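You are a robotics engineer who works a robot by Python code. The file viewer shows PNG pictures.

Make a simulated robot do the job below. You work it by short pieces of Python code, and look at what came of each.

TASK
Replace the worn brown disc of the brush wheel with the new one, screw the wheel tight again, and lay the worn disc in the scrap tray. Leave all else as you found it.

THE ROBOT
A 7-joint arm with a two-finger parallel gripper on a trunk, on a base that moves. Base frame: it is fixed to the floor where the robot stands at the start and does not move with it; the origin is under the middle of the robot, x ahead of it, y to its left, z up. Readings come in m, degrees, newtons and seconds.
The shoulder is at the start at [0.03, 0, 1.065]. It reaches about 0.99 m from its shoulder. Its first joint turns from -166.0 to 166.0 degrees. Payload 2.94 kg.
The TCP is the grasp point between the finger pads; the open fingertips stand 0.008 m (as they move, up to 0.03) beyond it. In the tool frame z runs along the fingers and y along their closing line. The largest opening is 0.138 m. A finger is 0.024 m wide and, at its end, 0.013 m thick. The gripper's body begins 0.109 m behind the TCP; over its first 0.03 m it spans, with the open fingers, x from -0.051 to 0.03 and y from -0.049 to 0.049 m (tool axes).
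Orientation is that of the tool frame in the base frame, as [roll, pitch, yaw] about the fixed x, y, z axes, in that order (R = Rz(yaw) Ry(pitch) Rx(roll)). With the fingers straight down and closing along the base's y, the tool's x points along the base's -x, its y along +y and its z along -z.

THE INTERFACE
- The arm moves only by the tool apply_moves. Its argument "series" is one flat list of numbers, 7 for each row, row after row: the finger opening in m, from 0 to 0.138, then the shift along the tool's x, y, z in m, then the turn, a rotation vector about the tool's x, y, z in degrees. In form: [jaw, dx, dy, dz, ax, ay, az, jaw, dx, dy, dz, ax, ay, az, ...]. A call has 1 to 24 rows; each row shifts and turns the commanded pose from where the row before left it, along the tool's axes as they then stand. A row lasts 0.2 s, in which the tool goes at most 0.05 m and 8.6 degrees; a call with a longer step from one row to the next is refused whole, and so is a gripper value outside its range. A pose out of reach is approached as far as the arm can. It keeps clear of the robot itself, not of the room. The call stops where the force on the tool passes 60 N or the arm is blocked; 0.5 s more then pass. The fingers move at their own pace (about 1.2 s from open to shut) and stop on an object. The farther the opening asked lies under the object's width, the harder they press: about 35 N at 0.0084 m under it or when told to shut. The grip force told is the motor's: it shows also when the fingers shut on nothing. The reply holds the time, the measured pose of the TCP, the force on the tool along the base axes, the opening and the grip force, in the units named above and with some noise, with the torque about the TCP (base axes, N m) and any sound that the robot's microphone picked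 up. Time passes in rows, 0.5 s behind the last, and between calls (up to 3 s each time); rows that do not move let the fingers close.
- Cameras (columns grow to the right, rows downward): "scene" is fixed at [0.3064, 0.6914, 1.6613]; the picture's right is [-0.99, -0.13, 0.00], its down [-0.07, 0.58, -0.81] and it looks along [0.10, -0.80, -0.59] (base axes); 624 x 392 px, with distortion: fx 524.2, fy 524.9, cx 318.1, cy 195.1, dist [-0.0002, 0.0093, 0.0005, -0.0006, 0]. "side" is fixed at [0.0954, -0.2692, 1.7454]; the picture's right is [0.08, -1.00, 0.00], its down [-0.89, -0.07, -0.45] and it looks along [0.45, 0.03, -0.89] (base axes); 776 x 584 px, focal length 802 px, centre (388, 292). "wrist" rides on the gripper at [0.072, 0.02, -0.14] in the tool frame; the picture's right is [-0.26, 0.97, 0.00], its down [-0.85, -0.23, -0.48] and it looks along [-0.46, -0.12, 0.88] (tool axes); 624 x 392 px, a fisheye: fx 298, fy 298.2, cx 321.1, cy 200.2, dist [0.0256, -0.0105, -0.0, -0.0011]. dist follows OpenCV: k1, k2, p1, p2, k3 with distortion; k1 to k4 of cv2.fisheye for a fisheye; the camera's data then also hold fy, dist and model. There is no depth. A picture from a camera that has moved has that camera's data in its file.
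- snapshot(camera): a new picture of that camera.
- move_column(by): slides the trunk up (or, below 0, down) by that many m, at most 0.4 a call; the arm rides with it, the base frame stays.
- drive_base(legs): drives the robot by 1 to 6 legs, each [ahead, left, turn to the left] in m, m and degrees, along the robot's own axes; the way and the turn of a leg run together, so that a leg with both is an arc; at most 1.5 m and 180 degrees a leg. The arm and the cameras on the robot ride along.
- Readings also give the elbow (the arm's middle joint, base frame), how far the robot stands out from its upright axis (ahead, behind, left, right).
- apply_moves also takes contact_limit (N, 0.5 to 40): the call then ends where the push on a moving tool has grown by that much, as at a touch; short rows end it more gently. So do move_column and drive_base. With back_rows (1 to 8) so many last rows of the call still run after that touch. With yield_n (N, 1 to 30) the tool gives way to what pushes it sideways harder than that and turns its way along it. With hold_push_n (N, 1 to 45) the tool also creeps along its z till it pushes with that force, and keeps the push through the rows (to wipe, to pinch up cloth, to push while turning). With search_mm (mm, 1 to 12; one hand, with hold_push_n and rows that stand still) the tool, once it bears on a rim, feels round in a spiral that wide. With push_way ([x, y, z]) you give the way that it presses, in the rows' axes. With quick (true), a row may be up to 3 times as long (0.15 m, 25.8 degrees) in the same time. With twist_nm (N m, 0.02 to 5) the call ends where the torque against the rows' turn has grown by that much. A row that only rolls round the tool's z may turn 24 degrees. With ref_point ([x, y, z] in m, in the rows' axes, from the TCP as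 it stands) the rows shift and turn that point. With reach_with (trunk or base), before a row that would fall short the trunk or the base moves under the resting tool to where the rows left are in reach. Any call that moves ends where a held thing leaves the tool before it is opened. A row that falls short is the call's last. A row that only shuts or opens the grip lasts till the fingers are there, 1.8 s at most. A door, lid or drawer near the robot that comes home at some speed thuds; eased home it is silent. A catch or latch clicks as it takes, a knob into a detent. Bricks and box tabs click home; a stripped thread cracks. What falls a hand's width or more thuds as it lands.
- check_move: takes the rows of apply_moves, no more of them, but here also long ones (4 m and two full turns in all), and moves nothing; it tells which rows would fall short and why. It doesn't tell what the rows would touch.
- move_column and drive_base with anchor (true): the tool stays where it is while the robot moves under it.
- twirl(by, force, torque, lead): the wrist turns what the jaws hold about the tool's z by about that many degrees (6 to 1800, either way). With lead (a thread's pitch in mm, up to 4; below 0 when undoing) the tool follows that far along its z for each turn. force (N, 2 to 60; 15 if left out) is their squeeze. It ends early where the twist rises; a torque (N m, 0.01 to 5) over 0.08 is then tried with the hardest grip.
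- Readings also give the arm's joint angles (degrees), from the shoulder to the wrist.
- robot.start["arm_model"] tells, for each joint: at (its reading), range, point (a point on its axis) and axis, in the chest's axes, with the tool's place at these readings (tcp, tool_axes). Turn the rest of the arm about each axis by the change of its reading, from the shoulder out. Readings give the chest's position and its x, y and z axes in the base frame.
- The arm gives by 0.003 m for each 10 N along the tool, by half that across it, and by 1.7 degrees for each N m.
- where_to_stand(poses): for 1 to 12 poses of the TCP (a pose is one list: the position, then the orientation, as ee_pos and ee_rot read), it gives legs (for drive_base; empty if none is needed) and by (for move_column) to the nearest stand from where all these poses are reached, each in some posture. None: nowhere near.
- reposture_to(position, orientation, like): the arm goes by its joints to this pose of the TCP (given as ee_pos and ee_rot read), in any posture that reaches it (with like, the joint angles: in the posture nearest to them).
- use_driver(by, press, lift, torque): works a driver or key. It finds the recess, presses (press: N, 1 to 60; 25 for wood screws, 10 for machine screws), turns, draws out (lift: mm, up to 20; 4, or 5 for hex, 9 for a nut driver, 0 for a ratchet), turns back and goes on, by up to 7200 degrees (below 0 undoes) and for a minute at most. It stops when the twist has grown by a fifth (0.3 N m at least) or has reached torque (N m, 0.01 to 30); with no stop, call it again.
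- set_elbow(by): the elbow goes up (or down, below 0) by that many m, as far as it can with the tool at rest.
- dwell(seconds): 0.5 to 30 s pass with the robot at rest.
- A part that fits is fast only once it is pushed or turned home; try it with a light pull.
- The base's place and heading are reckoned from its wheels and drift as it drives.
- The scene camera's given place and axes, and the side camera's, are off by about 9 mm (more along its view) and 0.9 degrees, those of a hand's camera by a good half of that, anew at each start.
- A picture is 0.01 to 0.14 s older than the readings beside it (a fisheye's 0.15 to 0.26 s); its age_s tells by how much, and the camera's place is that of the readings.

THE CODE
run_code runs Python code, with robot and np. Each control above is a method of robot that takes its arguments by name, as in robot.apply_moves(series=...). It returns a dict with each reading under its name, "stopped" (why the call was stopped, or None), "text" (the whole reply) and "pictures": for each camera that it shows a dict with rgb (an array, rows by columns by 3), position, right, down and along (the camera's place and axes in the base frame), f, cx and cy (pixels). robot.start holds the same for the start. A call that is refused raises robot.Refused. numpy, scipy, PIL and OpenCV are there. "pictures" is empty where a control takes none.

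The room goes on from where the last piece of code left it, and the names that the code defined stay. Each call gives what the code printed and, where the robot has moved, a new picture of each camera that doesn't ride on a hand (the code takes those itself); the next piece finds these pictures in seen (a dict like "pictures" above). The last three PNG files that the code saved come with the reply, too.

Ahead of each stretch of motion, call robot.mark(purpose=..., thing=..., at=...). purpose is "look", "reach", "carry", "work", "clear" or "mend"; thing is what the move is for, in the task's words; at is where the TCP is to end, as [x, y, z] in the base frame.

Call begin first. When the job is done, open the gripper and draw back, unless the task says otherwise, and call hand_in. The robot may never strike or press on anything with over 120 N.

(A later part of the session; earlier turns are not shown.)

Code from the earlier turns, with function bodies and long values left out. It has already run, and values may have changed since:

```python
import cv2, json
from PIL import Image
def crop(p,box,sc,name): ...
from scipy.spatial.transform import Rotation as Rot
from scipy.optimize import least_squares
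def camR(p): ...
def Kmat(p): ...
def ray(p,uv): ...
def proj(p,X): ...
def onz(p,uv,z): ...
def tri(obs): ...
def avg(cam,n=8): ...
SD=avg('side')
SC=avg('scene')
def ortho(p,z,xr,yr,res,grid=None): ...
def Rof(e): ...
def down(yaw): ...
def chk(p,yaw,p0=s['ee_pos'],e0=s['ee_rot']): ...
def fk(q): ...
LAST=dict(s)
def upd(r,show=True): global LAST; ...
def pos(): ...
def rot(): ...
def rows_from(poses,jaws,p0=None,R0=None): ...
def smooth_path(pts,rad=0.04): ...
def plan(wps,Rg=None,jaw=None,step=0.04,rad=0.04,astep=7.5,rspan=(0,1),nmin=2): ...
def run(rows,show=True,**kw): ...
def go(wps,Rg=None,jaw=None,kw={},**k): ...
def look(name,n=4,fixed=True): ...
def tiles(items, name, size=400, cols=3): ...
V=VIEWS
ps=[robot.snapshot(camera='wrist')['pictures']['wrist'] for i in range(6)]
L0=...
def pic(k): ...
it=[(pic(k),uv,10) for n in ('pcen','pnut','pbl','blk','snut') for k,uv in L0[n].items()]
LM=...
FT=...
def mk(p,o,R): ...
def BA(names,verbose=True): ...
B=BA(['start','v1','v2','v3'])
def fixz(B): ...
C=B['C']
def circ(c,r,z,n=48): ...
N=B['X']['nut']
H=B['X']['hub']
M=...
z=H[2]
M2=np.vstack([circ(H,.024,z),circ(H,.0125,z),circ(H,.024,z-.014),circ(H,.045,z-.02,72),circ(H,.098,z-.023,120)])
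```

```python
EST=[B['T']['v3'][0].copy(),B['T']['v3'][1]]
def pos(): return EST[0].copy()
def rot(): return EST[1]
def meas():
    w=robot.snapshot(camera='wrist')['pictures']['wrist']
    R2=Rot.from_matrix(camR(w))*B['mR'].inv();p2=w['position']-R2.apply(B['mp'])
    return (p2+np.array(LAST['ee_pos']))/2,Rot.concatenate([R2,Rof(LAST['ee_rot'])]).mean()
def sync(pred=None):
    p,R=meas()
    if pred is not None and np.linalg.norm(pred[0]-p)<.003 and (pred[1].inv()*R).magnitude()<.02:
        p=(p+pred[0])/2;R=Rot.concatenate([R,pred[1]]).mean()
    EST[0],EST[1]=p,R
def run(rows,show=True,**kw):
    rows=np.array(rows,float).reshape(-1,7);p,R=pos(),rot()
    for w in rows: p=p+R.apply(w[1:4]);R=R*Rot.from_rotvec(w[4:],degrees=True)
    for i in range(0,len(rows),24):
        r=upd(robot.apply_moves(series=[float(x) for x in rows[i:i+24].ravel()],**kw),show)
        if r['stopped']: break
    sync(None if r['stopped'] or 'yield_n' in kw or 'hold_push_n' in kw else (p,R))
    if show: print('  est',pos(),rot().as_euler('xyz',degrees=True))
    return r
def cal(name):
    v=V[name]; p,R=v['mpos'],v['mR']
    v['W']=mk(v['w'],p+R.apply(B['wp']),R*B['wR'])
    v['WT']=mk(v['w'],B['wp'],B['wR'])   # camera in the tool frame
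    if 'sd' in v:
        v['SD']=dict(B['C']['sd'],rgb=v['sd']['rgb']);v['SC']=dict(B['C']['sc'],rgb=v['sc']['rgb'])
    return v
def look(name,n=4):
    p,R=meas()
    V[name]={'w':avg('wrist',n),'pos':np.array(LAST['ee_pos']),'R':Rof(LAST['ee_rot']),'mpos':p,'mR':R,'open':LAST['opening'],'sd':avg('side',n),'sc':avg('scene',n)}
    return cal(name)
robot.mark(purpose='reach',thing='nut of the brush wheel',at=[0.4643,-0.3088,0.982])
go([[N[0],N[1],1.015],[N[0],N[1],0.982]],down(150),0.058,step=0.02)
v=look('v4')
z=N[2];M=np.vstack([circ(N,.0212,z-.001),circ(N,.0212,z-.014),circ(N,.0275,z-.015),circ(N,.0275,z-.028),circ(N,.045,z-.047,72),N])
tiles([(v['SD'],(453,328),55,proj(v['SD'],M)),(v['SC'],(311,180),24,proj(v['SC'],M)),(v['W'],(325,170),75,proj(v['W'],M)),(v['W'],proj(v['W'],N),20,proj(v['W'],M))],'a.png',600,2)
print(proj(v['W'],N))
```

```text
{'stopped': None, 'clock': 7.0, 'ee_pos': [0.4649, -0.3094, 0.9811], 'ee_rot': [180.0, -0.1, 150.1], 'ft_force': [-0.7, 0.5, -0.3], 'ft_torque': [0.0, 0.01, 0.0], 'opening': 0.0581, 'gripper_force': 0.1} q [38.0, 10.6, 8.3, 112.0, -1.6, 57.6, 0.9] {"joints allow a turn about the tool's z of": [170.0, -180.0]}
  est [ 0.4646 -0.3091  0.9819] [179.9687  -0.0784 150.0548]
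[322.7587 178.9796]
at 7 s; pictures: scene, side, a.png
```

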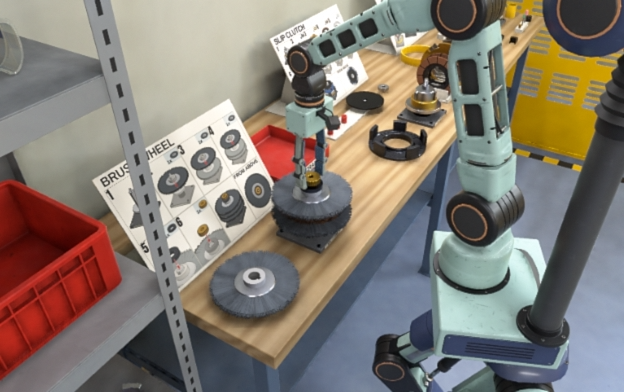

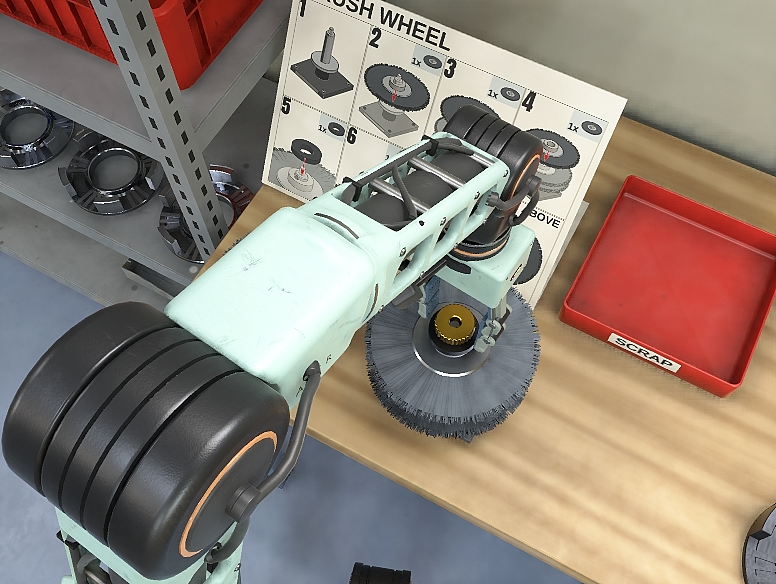

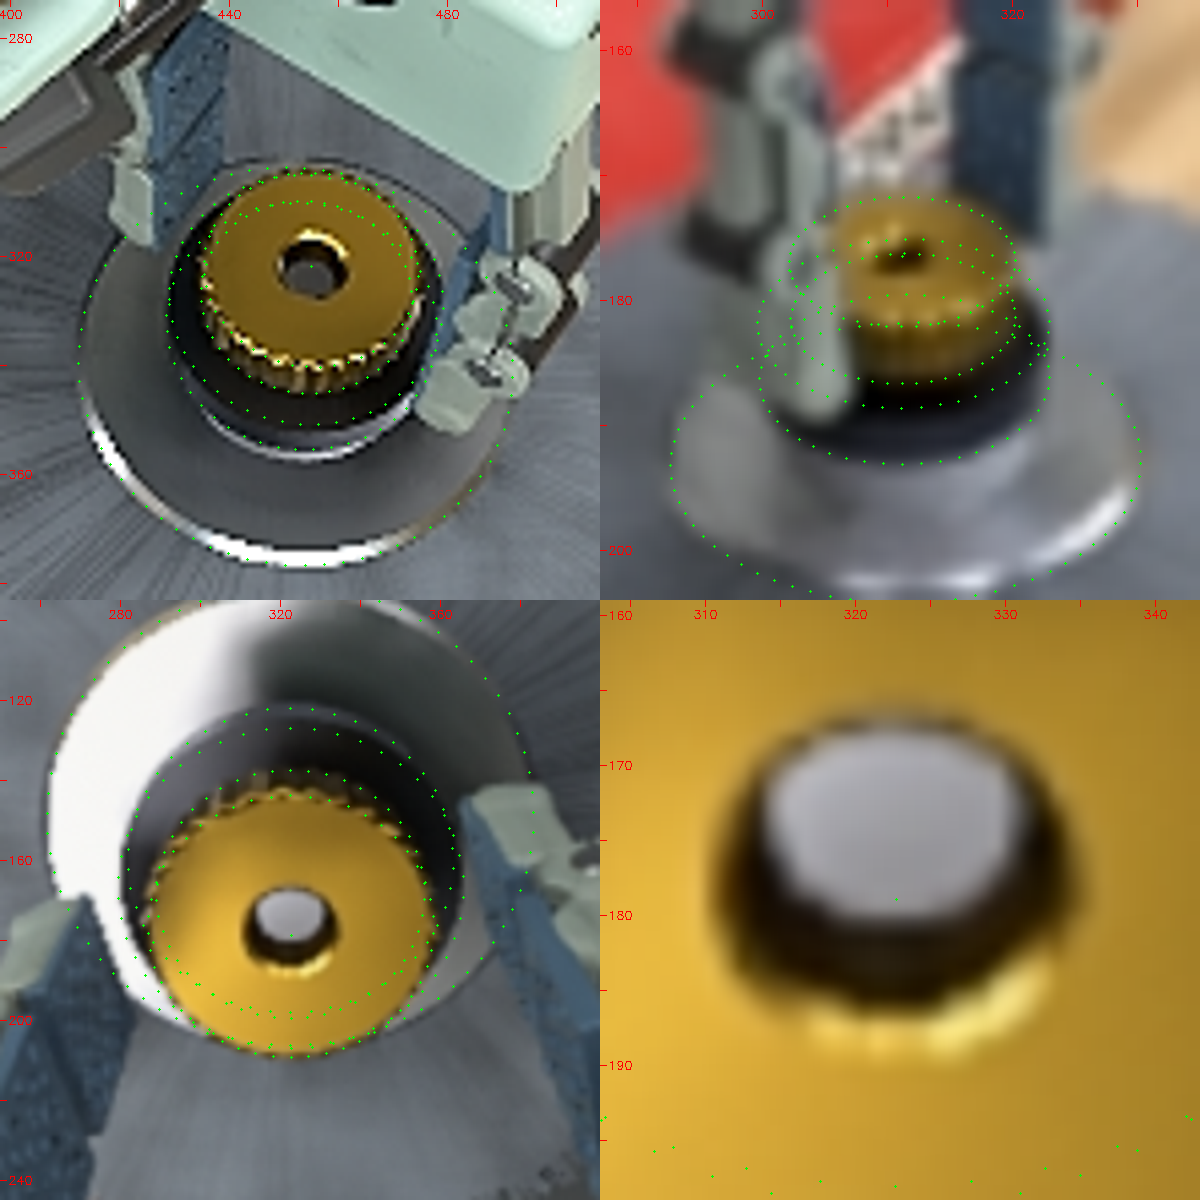

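```python
robot.mark(purpose='work',thing='nut of the brush wheel',at=[0.4643,-0.3088,0.99])
r=upd(robot.twirl(by=-360,force=20,torque=1.5,lead=-2.0)); print(r['text']); sync()
v=look('v5')
tiles([(v['SD'],(453,328),55,proj(v['SD'],M)),(v['SC'],(311,180),24,proj(v['SC'],M)),(v['W'],(325,170),75,proj(v['W'],M)),(v['W'],proj(v['W'],N),20,proj(v['W'],M))],'a.png',600,2)
print(proj(v['W'],N))
```

```text
{'stopped': None, 'clock': 24.0, 'ee_pos': [0.4633, -0.31, 0.9854], 'ee_rot': [179.4, 0.1, 150.3], 'ft_force': [-0.9, 0.4, -0.1], 'ft_torque': [-0.01, -0.04, 0.0], 'opening': 0.0648, 'gripper_force': 0.1} q [29.7, 9.9, -1.2, 112.3, 0.9, 57.8, -1.6] {'mean force': [-0.14, 0.19, -0.84], 'fingers rolled': -360.0, 'strokes': 4}
clock: 24.0
ee_pos: [0.4633, -0.31, 0.9854]
ee_rot: [179.4, 0.1, 150.3]
ft_force: [-0.9, 0.4, -0.1]
mean force: [-0.14, 0.19, -0.84]
ft_torque: [-0.01, -0.04, 0.0]
opening: 0.0648
gripper_force: 0.1
joint angles: [29.7, 9.9, -1.2, 112.3, 0.9, 57.8, -1.6]
elbow: [0.1908, -0.1499, 1.4129]
trunk travel left (down, up): [-0.285, 0.168]
robot x, y, heading: [0.0784, -0.1006, 0.2]
stands out: [0.435, 0.283, 0.283, 0.283]
chest position: [0.0794, -0.1024, 1.0645]
chest axes: [[1.0, 0.0004, 0.0], [-0.0004, 1.0, 0.0], [0.0, 0.0, 1.0]]
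fingers rolled: -360.0
strokes: 4
[323.7714 178.1082]
at 24 s; pictures: scene, side, a.png
```

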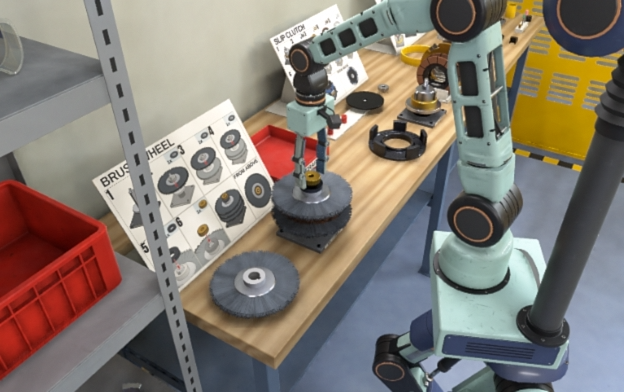

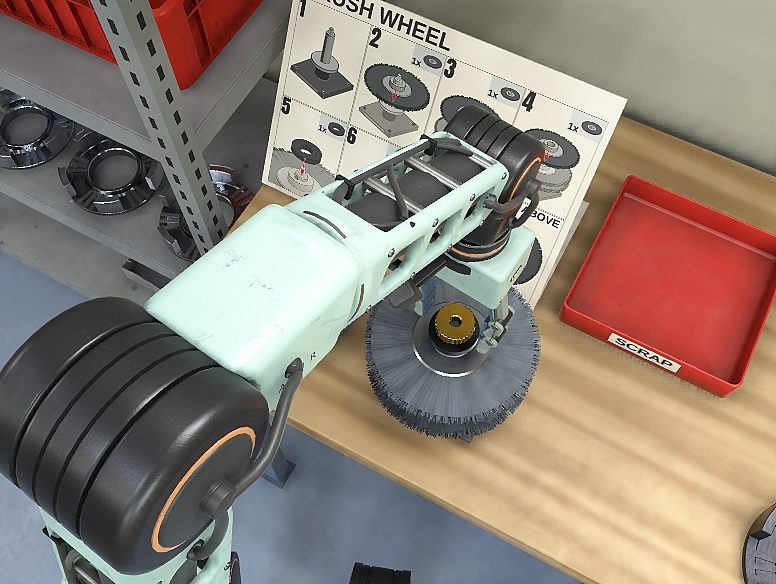

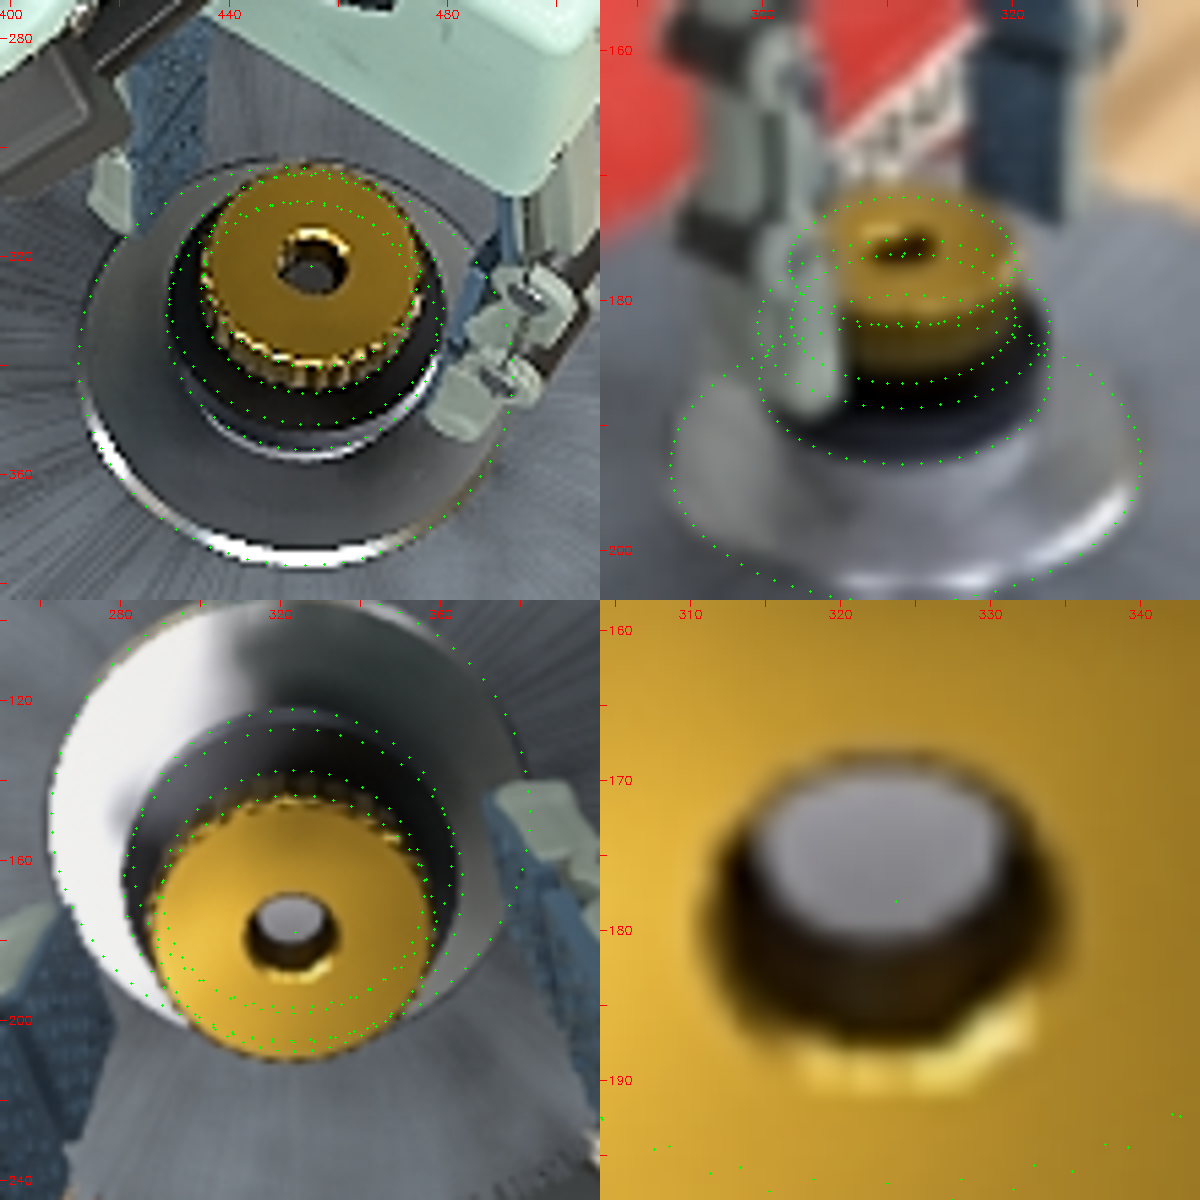

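```python
print(pos(),rot().as_euler('xyz',degrees=True))
r=upd(robot.twirl(by=-1800,force=15,torque=1.0,lead=-1.5)); print(r['text']); sync()
v=look('v6')
tiles([(v['SD'],(453,328),55,proj(v['SD'],M)),(v['SC'],(311,180),24,proj(v['SC'],M)),(v['W'],(325,170),75,proj(v['W'],M)),(v['W'],proj(v['W'],N),20,proj(v['W'],M))],'a.png',600,2)
print(proj(v['W'],N),pos(),rot().as_euler('xyz',degrees=True))
```

```text
[ 0.4634 -0.3091  0.9857] [179.4417   0.0741 150.1643]
{'stopped': 'it has come off its thread and is still held', 'clock': 68.9, 'ee_pos': [0.4645, -0.3098, 0.9941], 'ee_rot': [179.6, 0.5, -59.0], 'ft_force': [0.8, -0.1, -2.1], 'ft_torque': [0.05, -0.01, 0.0], 'opening': 0.0437, 'gripper_force': 34.3} q [32.8, 9.7, 2.8, 110.9, -0.8, 59.9, -150.6] {'fingers rolled': -1230.0, 'strokes': 8}
clock: 68.9
ee_pos: [0.4645, -0.3098, 0.9941]
ee_rot: [179.6, 0.5, -59.0]
ft_force: [0.8, -0.1, -2.1]
ft_torque: [0.05, -0.01, 0.0]
opening: 0.0437
gripper_force: 34.3
joint angles: [32.8, 9.7, 2.8, 110.9, -0.8, 59.9, -150.6]
elbow: [0.1927, -0.151, 1.415]
trunk travel left (down, up): [-0.285, 0.168]
robot x, y, heading: [0.0784, -0.1006, 0.2]
stands out: [0.442, 0.283, 0.283, 0.301]
chest position: [0.0795, -0.1024, 1.0645]
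chest axes: [[1.0, 0.0004, -0.0001], [-0.0004, 1.0, 0.0001], [0.0001, -0.0001, 1.0]]
fingers rolled: -1230.0
strokes: 8
stopped: it has come off its thread and is still held
[322.0739 174.4459] [ 0.4646 -0.3107  0.9942] [179.6605   0.4047 -59.0145]
at 69 s; pictures: scene, side, a.png
```

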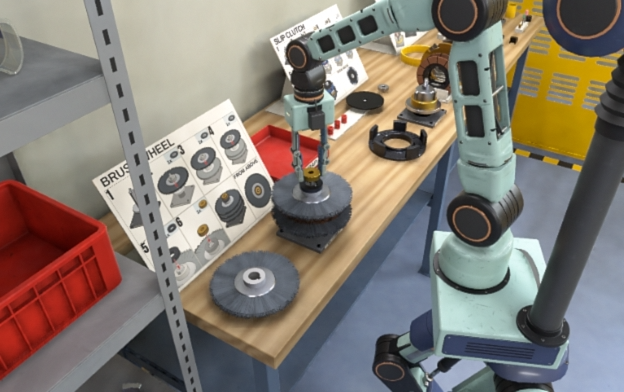

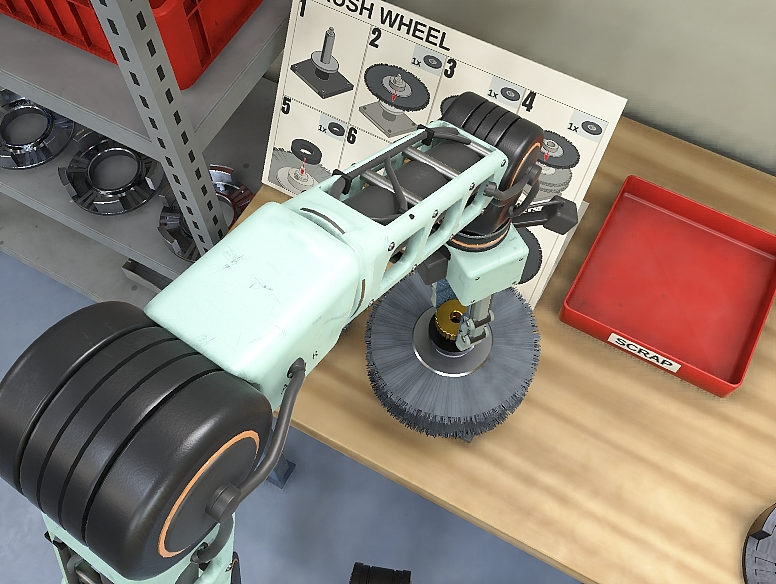

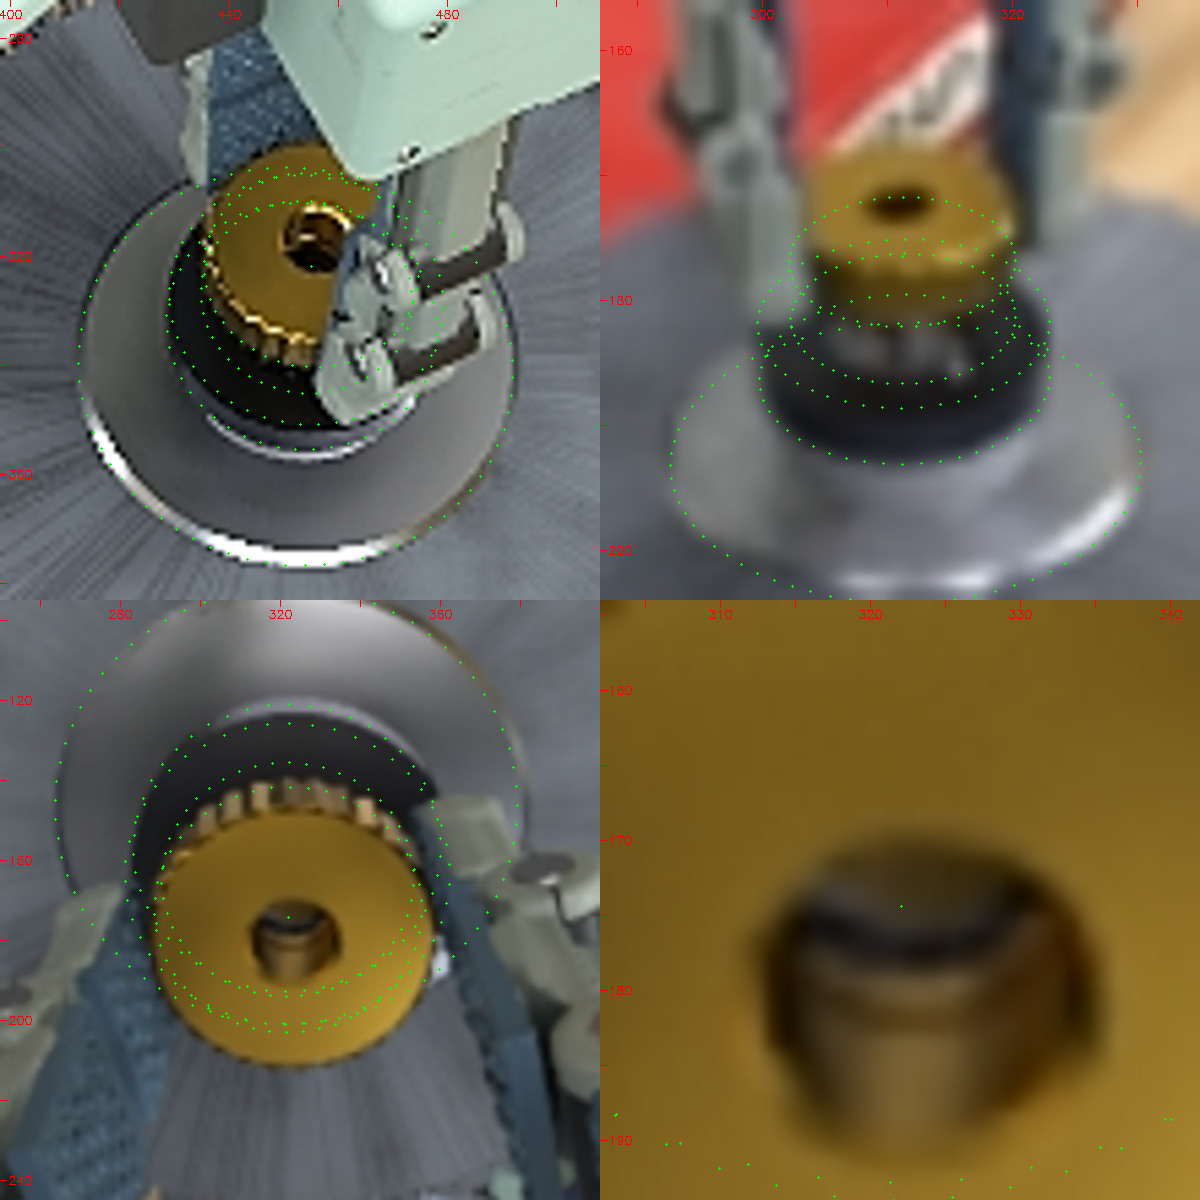

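```python
PN=np.array([0.341,-0.406]);PS=np.array([0.455,-0.457]);PD=np.array([0.366,-0.567]);PT=np.array([0.605,-0.595])
def draw(im,X,xr,yr,res,col=(0,255,0)):
    for p in X: cv2.circle(im,(int(round((yr[1]-p[1])/res)),int(round((xr[1]-p[0])/res))),1,col,-1)
xr,yr=(0.1,0.8),(-0.9,-0.15)
for nm,c in (('a.png',C['sd']),('b.png',C['v2']),('c.png',V['v6']['W'])):
    im=ortho(c,0.795,xr,yr,0.0008)
    draw(im,np.vstack([circ(PN,.022,0),circ(PS,.028,0),circ(PD,.1,0,120),circ(N,.1,0,120),circ(PT,.085,0,120)]),xr,yr,.0008)
    Image.fromarray(im).save(nm)
```

```text
at 69 s; pictures: a.png, b.png, c.png
```

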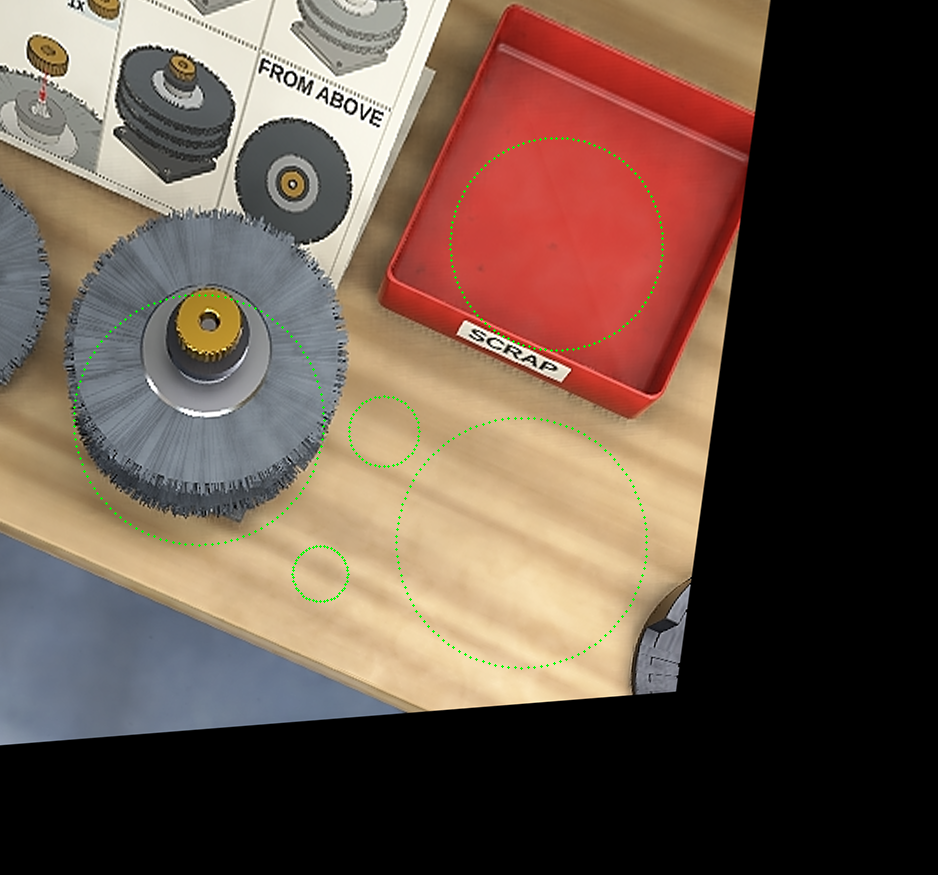

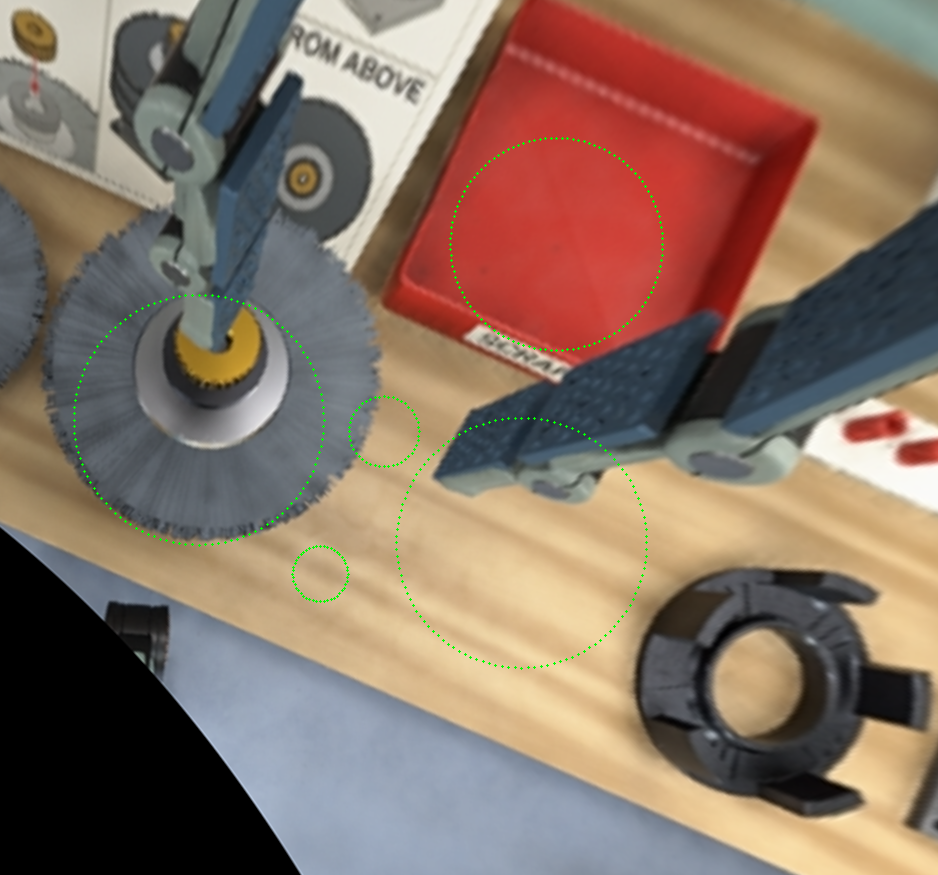

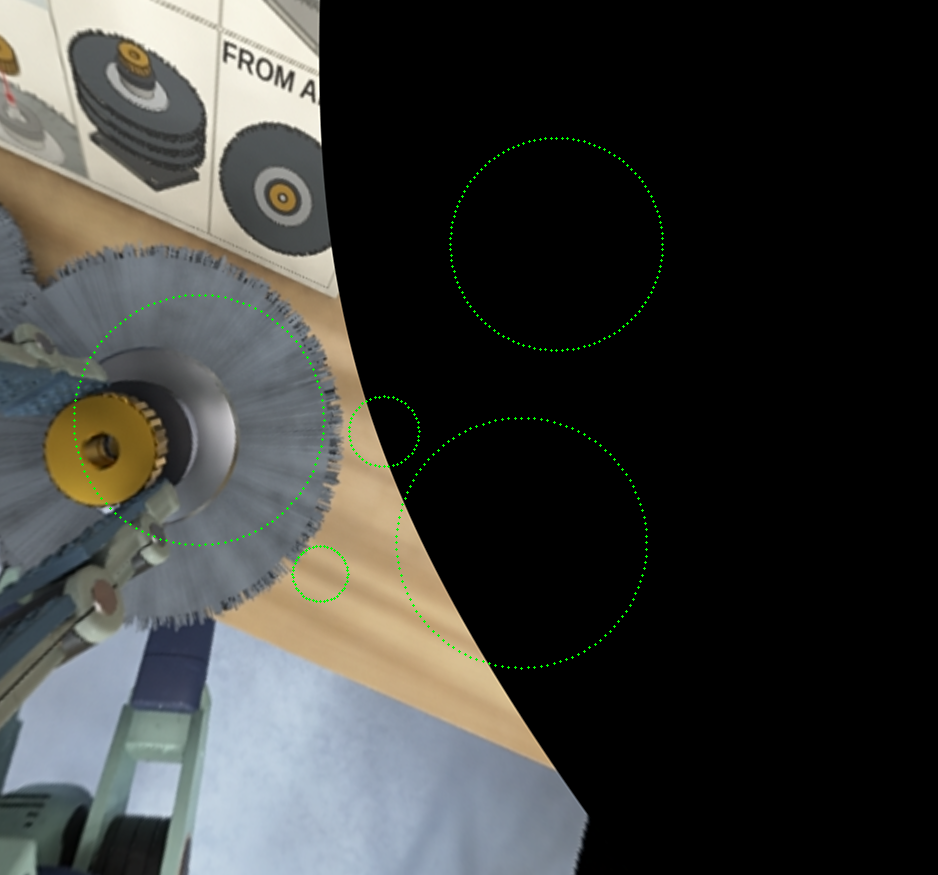

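```python
PN=np.array([0.335,-0.410]);PS=np.array([0.466,-0.455]);PD=np.array([0.358,-0.565])
def dz_rows(jaw,dist,step=0.004):
    n=int(np.ceil(abs(dist)/step)); d=rot().inv().apply([0,0,-dist/n]); return [[jaw,*d,0,0,0]]*n
robot.mark(purpose='carry',thing='nut of the brush wheel',at=[*PN,0.828])
p=pos();JN=0.034
r=go([[p[0],p[1],1.025],[*PN,1.0],[*PN,0.838]],down(246),JN,rad=[0.02,0.05],rspan=(0.04,0.8))
if not r['stopped']: r=run(dz_rows(JN,0.018,0.002),contact_limit=3)
v=look('v7');crop(v['W'],(0,0,624,392),2,'a.png')
tiles([(v['SD'],(453,328),45,proj(v['SD'],M)),(v['SC'],(311,185),24)],'b.png',600,2)
```

```text
{'stopped': None, 'clock': 71.7, 'ee_pos': [0.3348, -0.4085, 0.8369], 'ee_rot': [179.7, -0.1, -114.0], 'ft_force': [0.3, -0.9, -1.9], 'ft_torque': [-0.01, 0.02, 0.02], 'opening': 0.0437, 'gripper_force': 34.3} q [45.2, 22.0, -9.6, 125.9, 6.4, 32.7, -125.5] {"joints allow a turn about the tool's z of": [350.0, -110.0]}
  est [ 0.3347 -0.4098  0.8379] [ 179.8807   -0.0438 -113.9812]
{'stopped': "stopped in row 4: the force on the tool changed by as much as was asked; the commanded pose now lies on the row's line, as far along as the tool got", 'clock': 72.9, 'ee_pos': [0.3341, -0.4089, 0.8367], 'ee_rot': [179.6, -0.1, -113.9], 'ft_force': [0.3, -0.4, -0.1], 'ft_torque': [-0.04, 0.04, -0.03], 'opening': 0.0437, 'gripper_force': 34.5} q [45.3, 22.3, -9.5, 125.9, 6.4, 32.5, -125.6] {"joints allow a turn about the tool's z of": [350.0, -110.0], 'stopped in row 4': "the force on the tool changed by as much as was asked; the commanded pose now lies on the row's line, as far along as the tool got"}
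  est [ 0.3339 -0.4099  0.836 ] [ 179.7075   -0.0394 -113.9197]
at 73 s; pictures: scene, side, a.png, b.png
```

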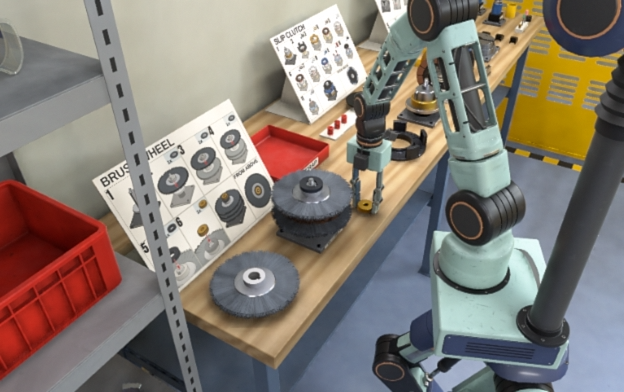

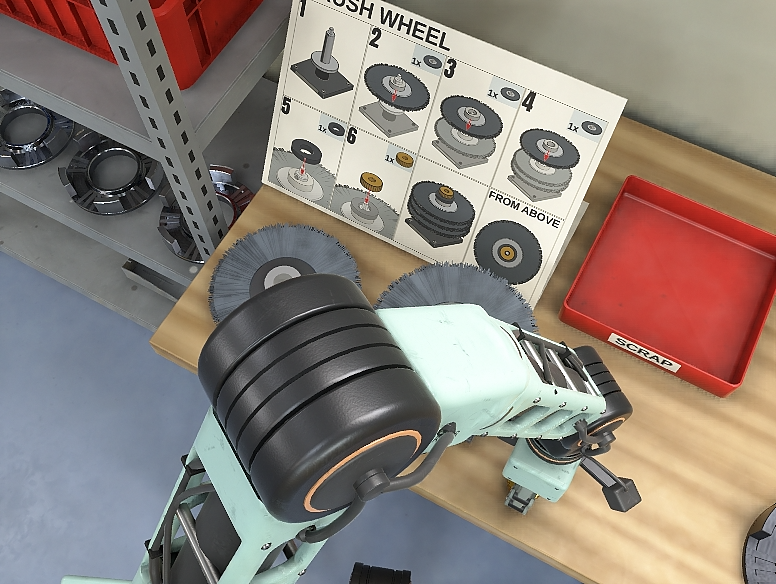

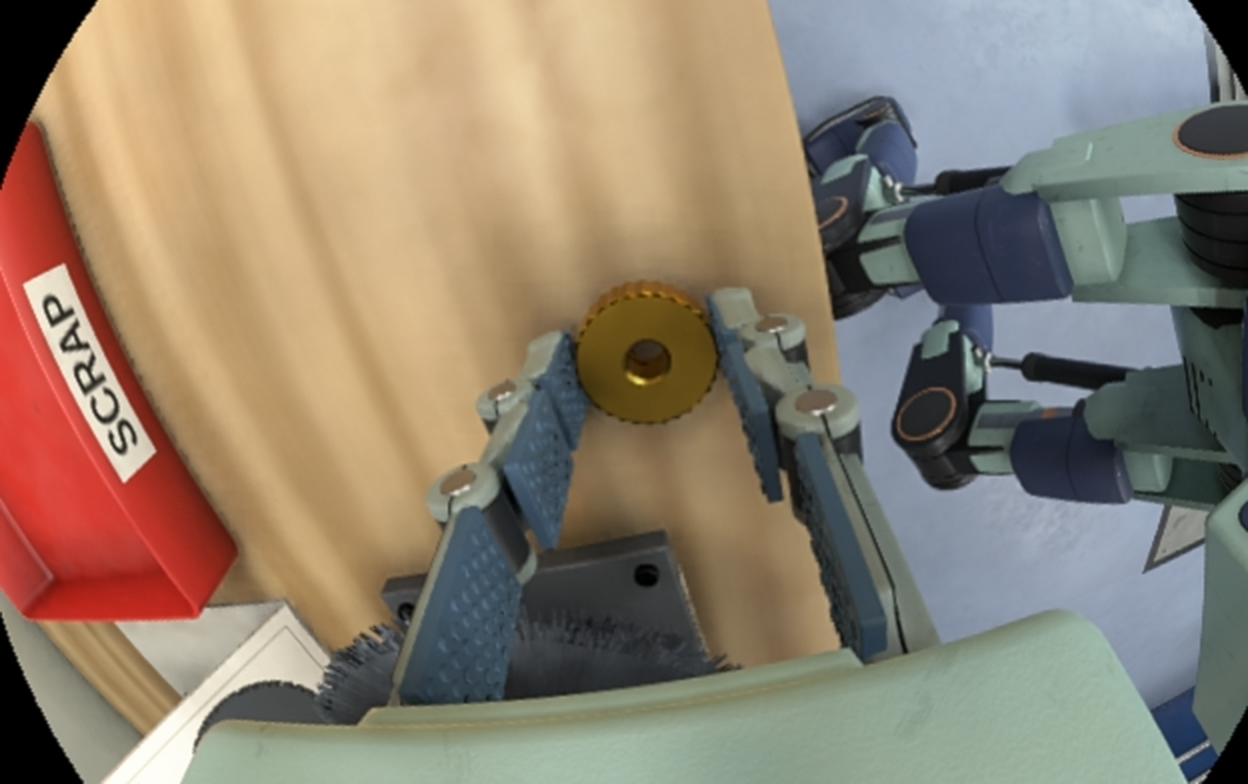

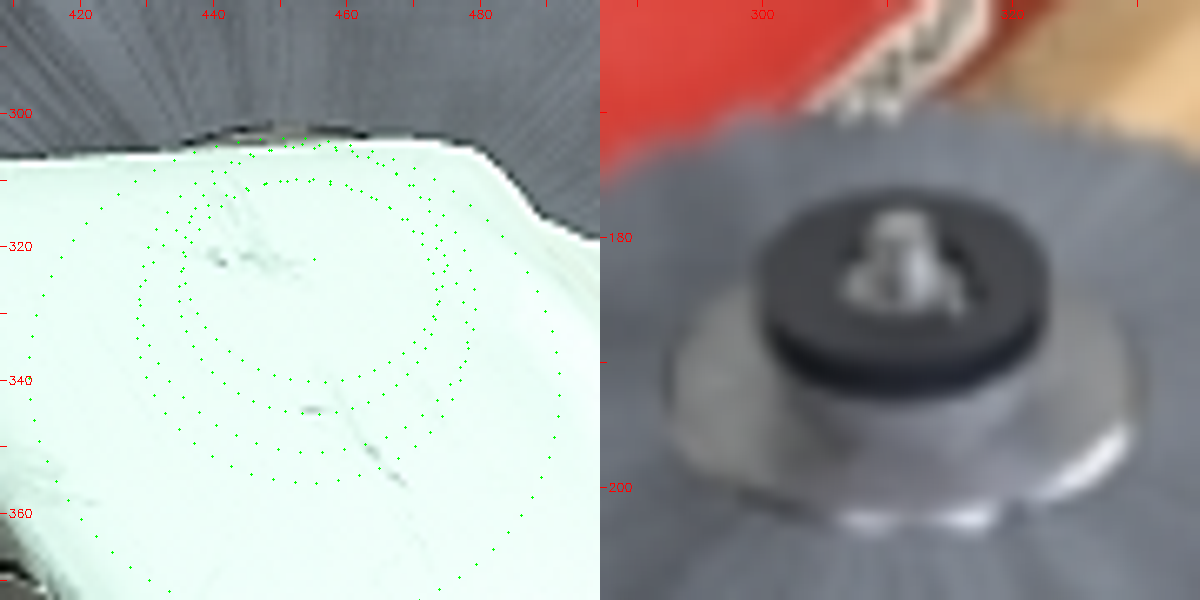

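```python
v=V['v7']
print('bhole',tri([(v['W'],(646/2,575/2)),(C['v1'],(473,223)),(C['start'],(416.5,274))]))
print('tray bottom corner',tri([(v['W'],(237/2,550/2)),(C['sd'],(1007/1.8,577/1.8)),(C['v2'],(668/2,420/2))]))
# plane sweep on the wood grain
def hp(im):
    g=cv2.cvtColor(im,cv2.COLOR_RGB2GRAY).astype(float);g=np.log(g+1);return cv2.GaussianBlur(g,(0,0),1.5)-cv2.GaussianBlur(g,(0,0),10)
for z in np.arange(0.786,0.812,0.002):
    o=[]
    for c in (C['sd'],C['v1']):
        a=hp(ortho(v['W'],z,(0.42,0.47),(-0.58,-0.48),.001));b=hp(ortho(c,z,(0.42,0.47),(-0.58,-0.48),.001));o.append(np.corrcoef(a.ravel(),b.ravel())[0,1])
    print(round(z,3),np.round(o,3))
p=pos();Mn=np.vstack([circ(p,.0215,p[2]-.019),circ(p,.0215,p[2]-.033)])
tiles([(v['SC'],(365,200),24,proj(v['SC'],Mn)),(v['SC'],(365,180),50),(v['W'],(325,175),50,proj(v['W'],Mn)),(v['SD'],(520,490),50,proj(v['SD'],Mn))],'a.png',600,2)
```

```text
bhole (array([ 0.3936, -0.337 ,  0.811 ]), [array([-0.9,  0.4]), array([ 0.4, -0.7]), array([-0.3,  0.2])])
tray bottom corner (array([ 0.5537, -0.4538,  0.8004]), [array([-0.5,  0.2]), array([ 0.8, -0.3]), array([ 0.3, -0.9])])
0.786 [0.753 0.965]
0.788 [0.826 0.97 ]
0.79 [0.892 0.974]
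0.792 [0.938 0.977]
0.794 [0.958 0.979]
0.796 [0.951 0.977]
0.798 [0.917 0.972]
0.8 [0.86  0.964]
0.802 [0.78  0.952]
0.804 [0.675 0.935]
0.806 [0.551 0.913]
0.808 [0.418 0.886]
0.81 [0.291 0.856]
0.812 [0.173 0.824]
at 73 s; pictures: a.png
```

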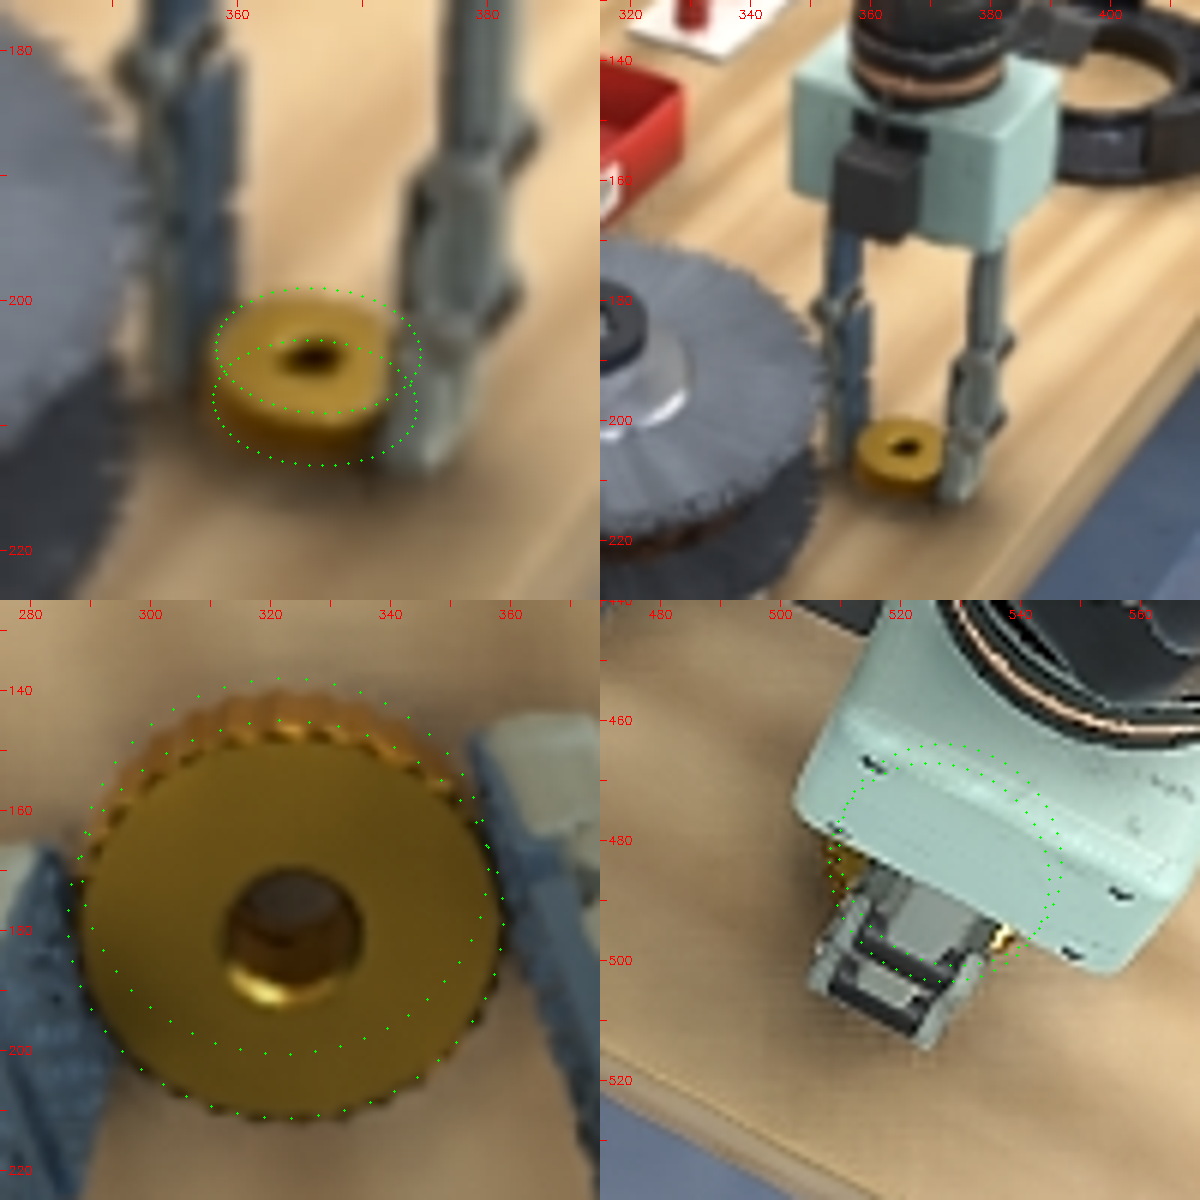

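```python
r=upd(robot.dwell(seconds=0.5)); print(meas()[0])
```

```text
{'stopped': None, 'clock': 73.4, 'ee_pos': [0.3341, -0.4089, 0.8367], 'ee_rot': [179.7, -0.2, -113.9], 'ft_force': [0.8, 0.2, -0.5], 'ft_torque': [-0.01, 0.04, -0.01], 'opening': 0.0437, 'gripper_force': 34.5} q [45.3, 22.3, -9.5, 125.9, 6.4, 32.5, -125.6] {'mean force': [0.05, 0.49, 0.12]}
[ 0.3339 -0.4099  0.836 ]
at 73 s; pictures: scene, side
```

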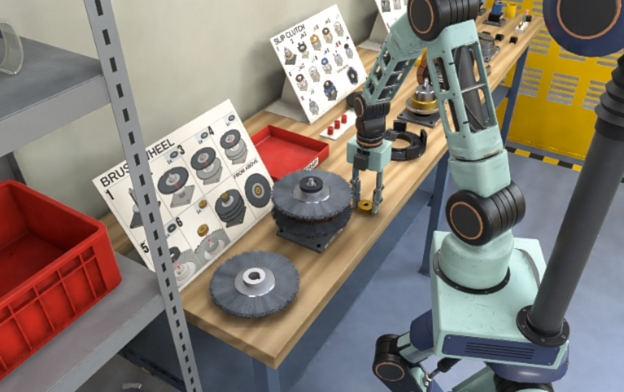

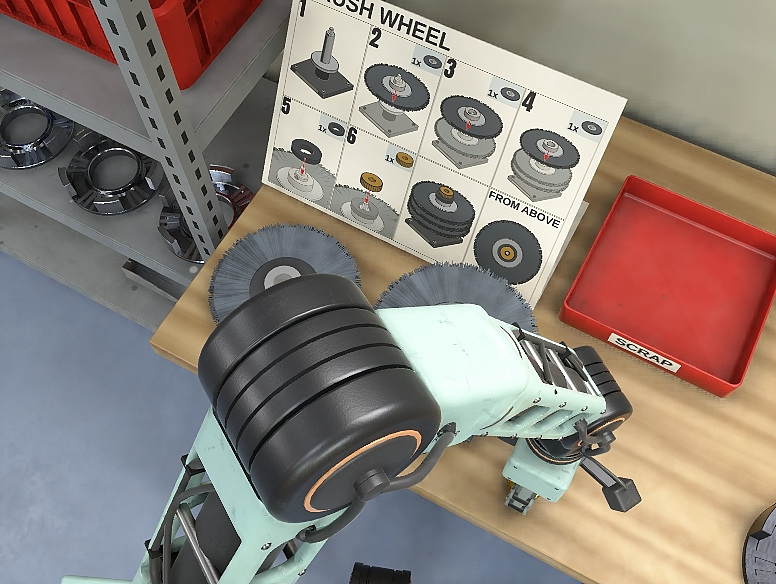

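```python
NUT_AT=pos()
robot.mark(purpose='clear',thing='nut of the brush wheel',at=[*NUT_AT[:2],0.9])
run([[0.060,0,0,0,0,0,0]])
robot.mark(purpose='reach',thing='spacer of the brush wheel',at=[N[0],N[1],0.9665])
p=pos()
r=go([[p[0],p[1],1.01],[N[0],N[1],1.02],[N[0],N[1],0.9665]],down(246),lambda u:0.060 if u<.2 else 0.072,rad=[0.04,0.025])
v=look('v8')
M=np.vstack([circ(N,.0275,.946),circ(N,.0275,.935),circ(N,.045,.916,72),circ(N,.004,.957,12)])
tiles([(v['SD'],(453,328),55,proj(v['SD'],M)),(v['SC'],(311,180),24,proj(v['SC'],M)),(v['W'],(325,170),75,proj(v['W'],M)),(v['W'],(322,177),30)],'a.png',600,2)
```

```text
{'stopped': None, 'clock': 73.9, 'ee_pos': [0.3341, -0.4089, 0.8367], 'ee_rot': [179.6, -0.2, -113.9], 'ft_force': [0.6, 0.4, 0.0], 'ft_torque': [0.0, 0.02, 0.03], 'opening': 0.06, 'gripper_force': 0.0} q [45.3, 22.3, -9.5, 125.8, 6.4, 32.5, -125.5] {'mean force': [-0.12, 0.32, -0.1], "joints allow a turn about the tool's z of": [350.0, -110.0]}
  est [ 0.3339 -0.4099  0.836 ] [ 179.7059   -0.0655 -113.9194]
{'stopped': None, 'clock': 76.8, 'ee_pos': [0.4615, -0.3066, 0.9667], 'ee_rot': [-179.8, 0.0, -113.9], 'ft_force': [-0.5, -0.5, 0.6], 'ft_torque': [0.05, 0.02, -0.04], 'opening': 0.0722, 'gripper_force': 0.1} q [29.3, 10.8, -0.9, 114.3, 0.1, 54.7, -96.3] {"joints allow a turn about the tool's z of": [280.0, -80.0]}
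  est [ 0.4615 -0.3077  0.9669] [-179.7799   -0.0261 -113.9017]
at 77 s; pictures: scene, side, a.png
```

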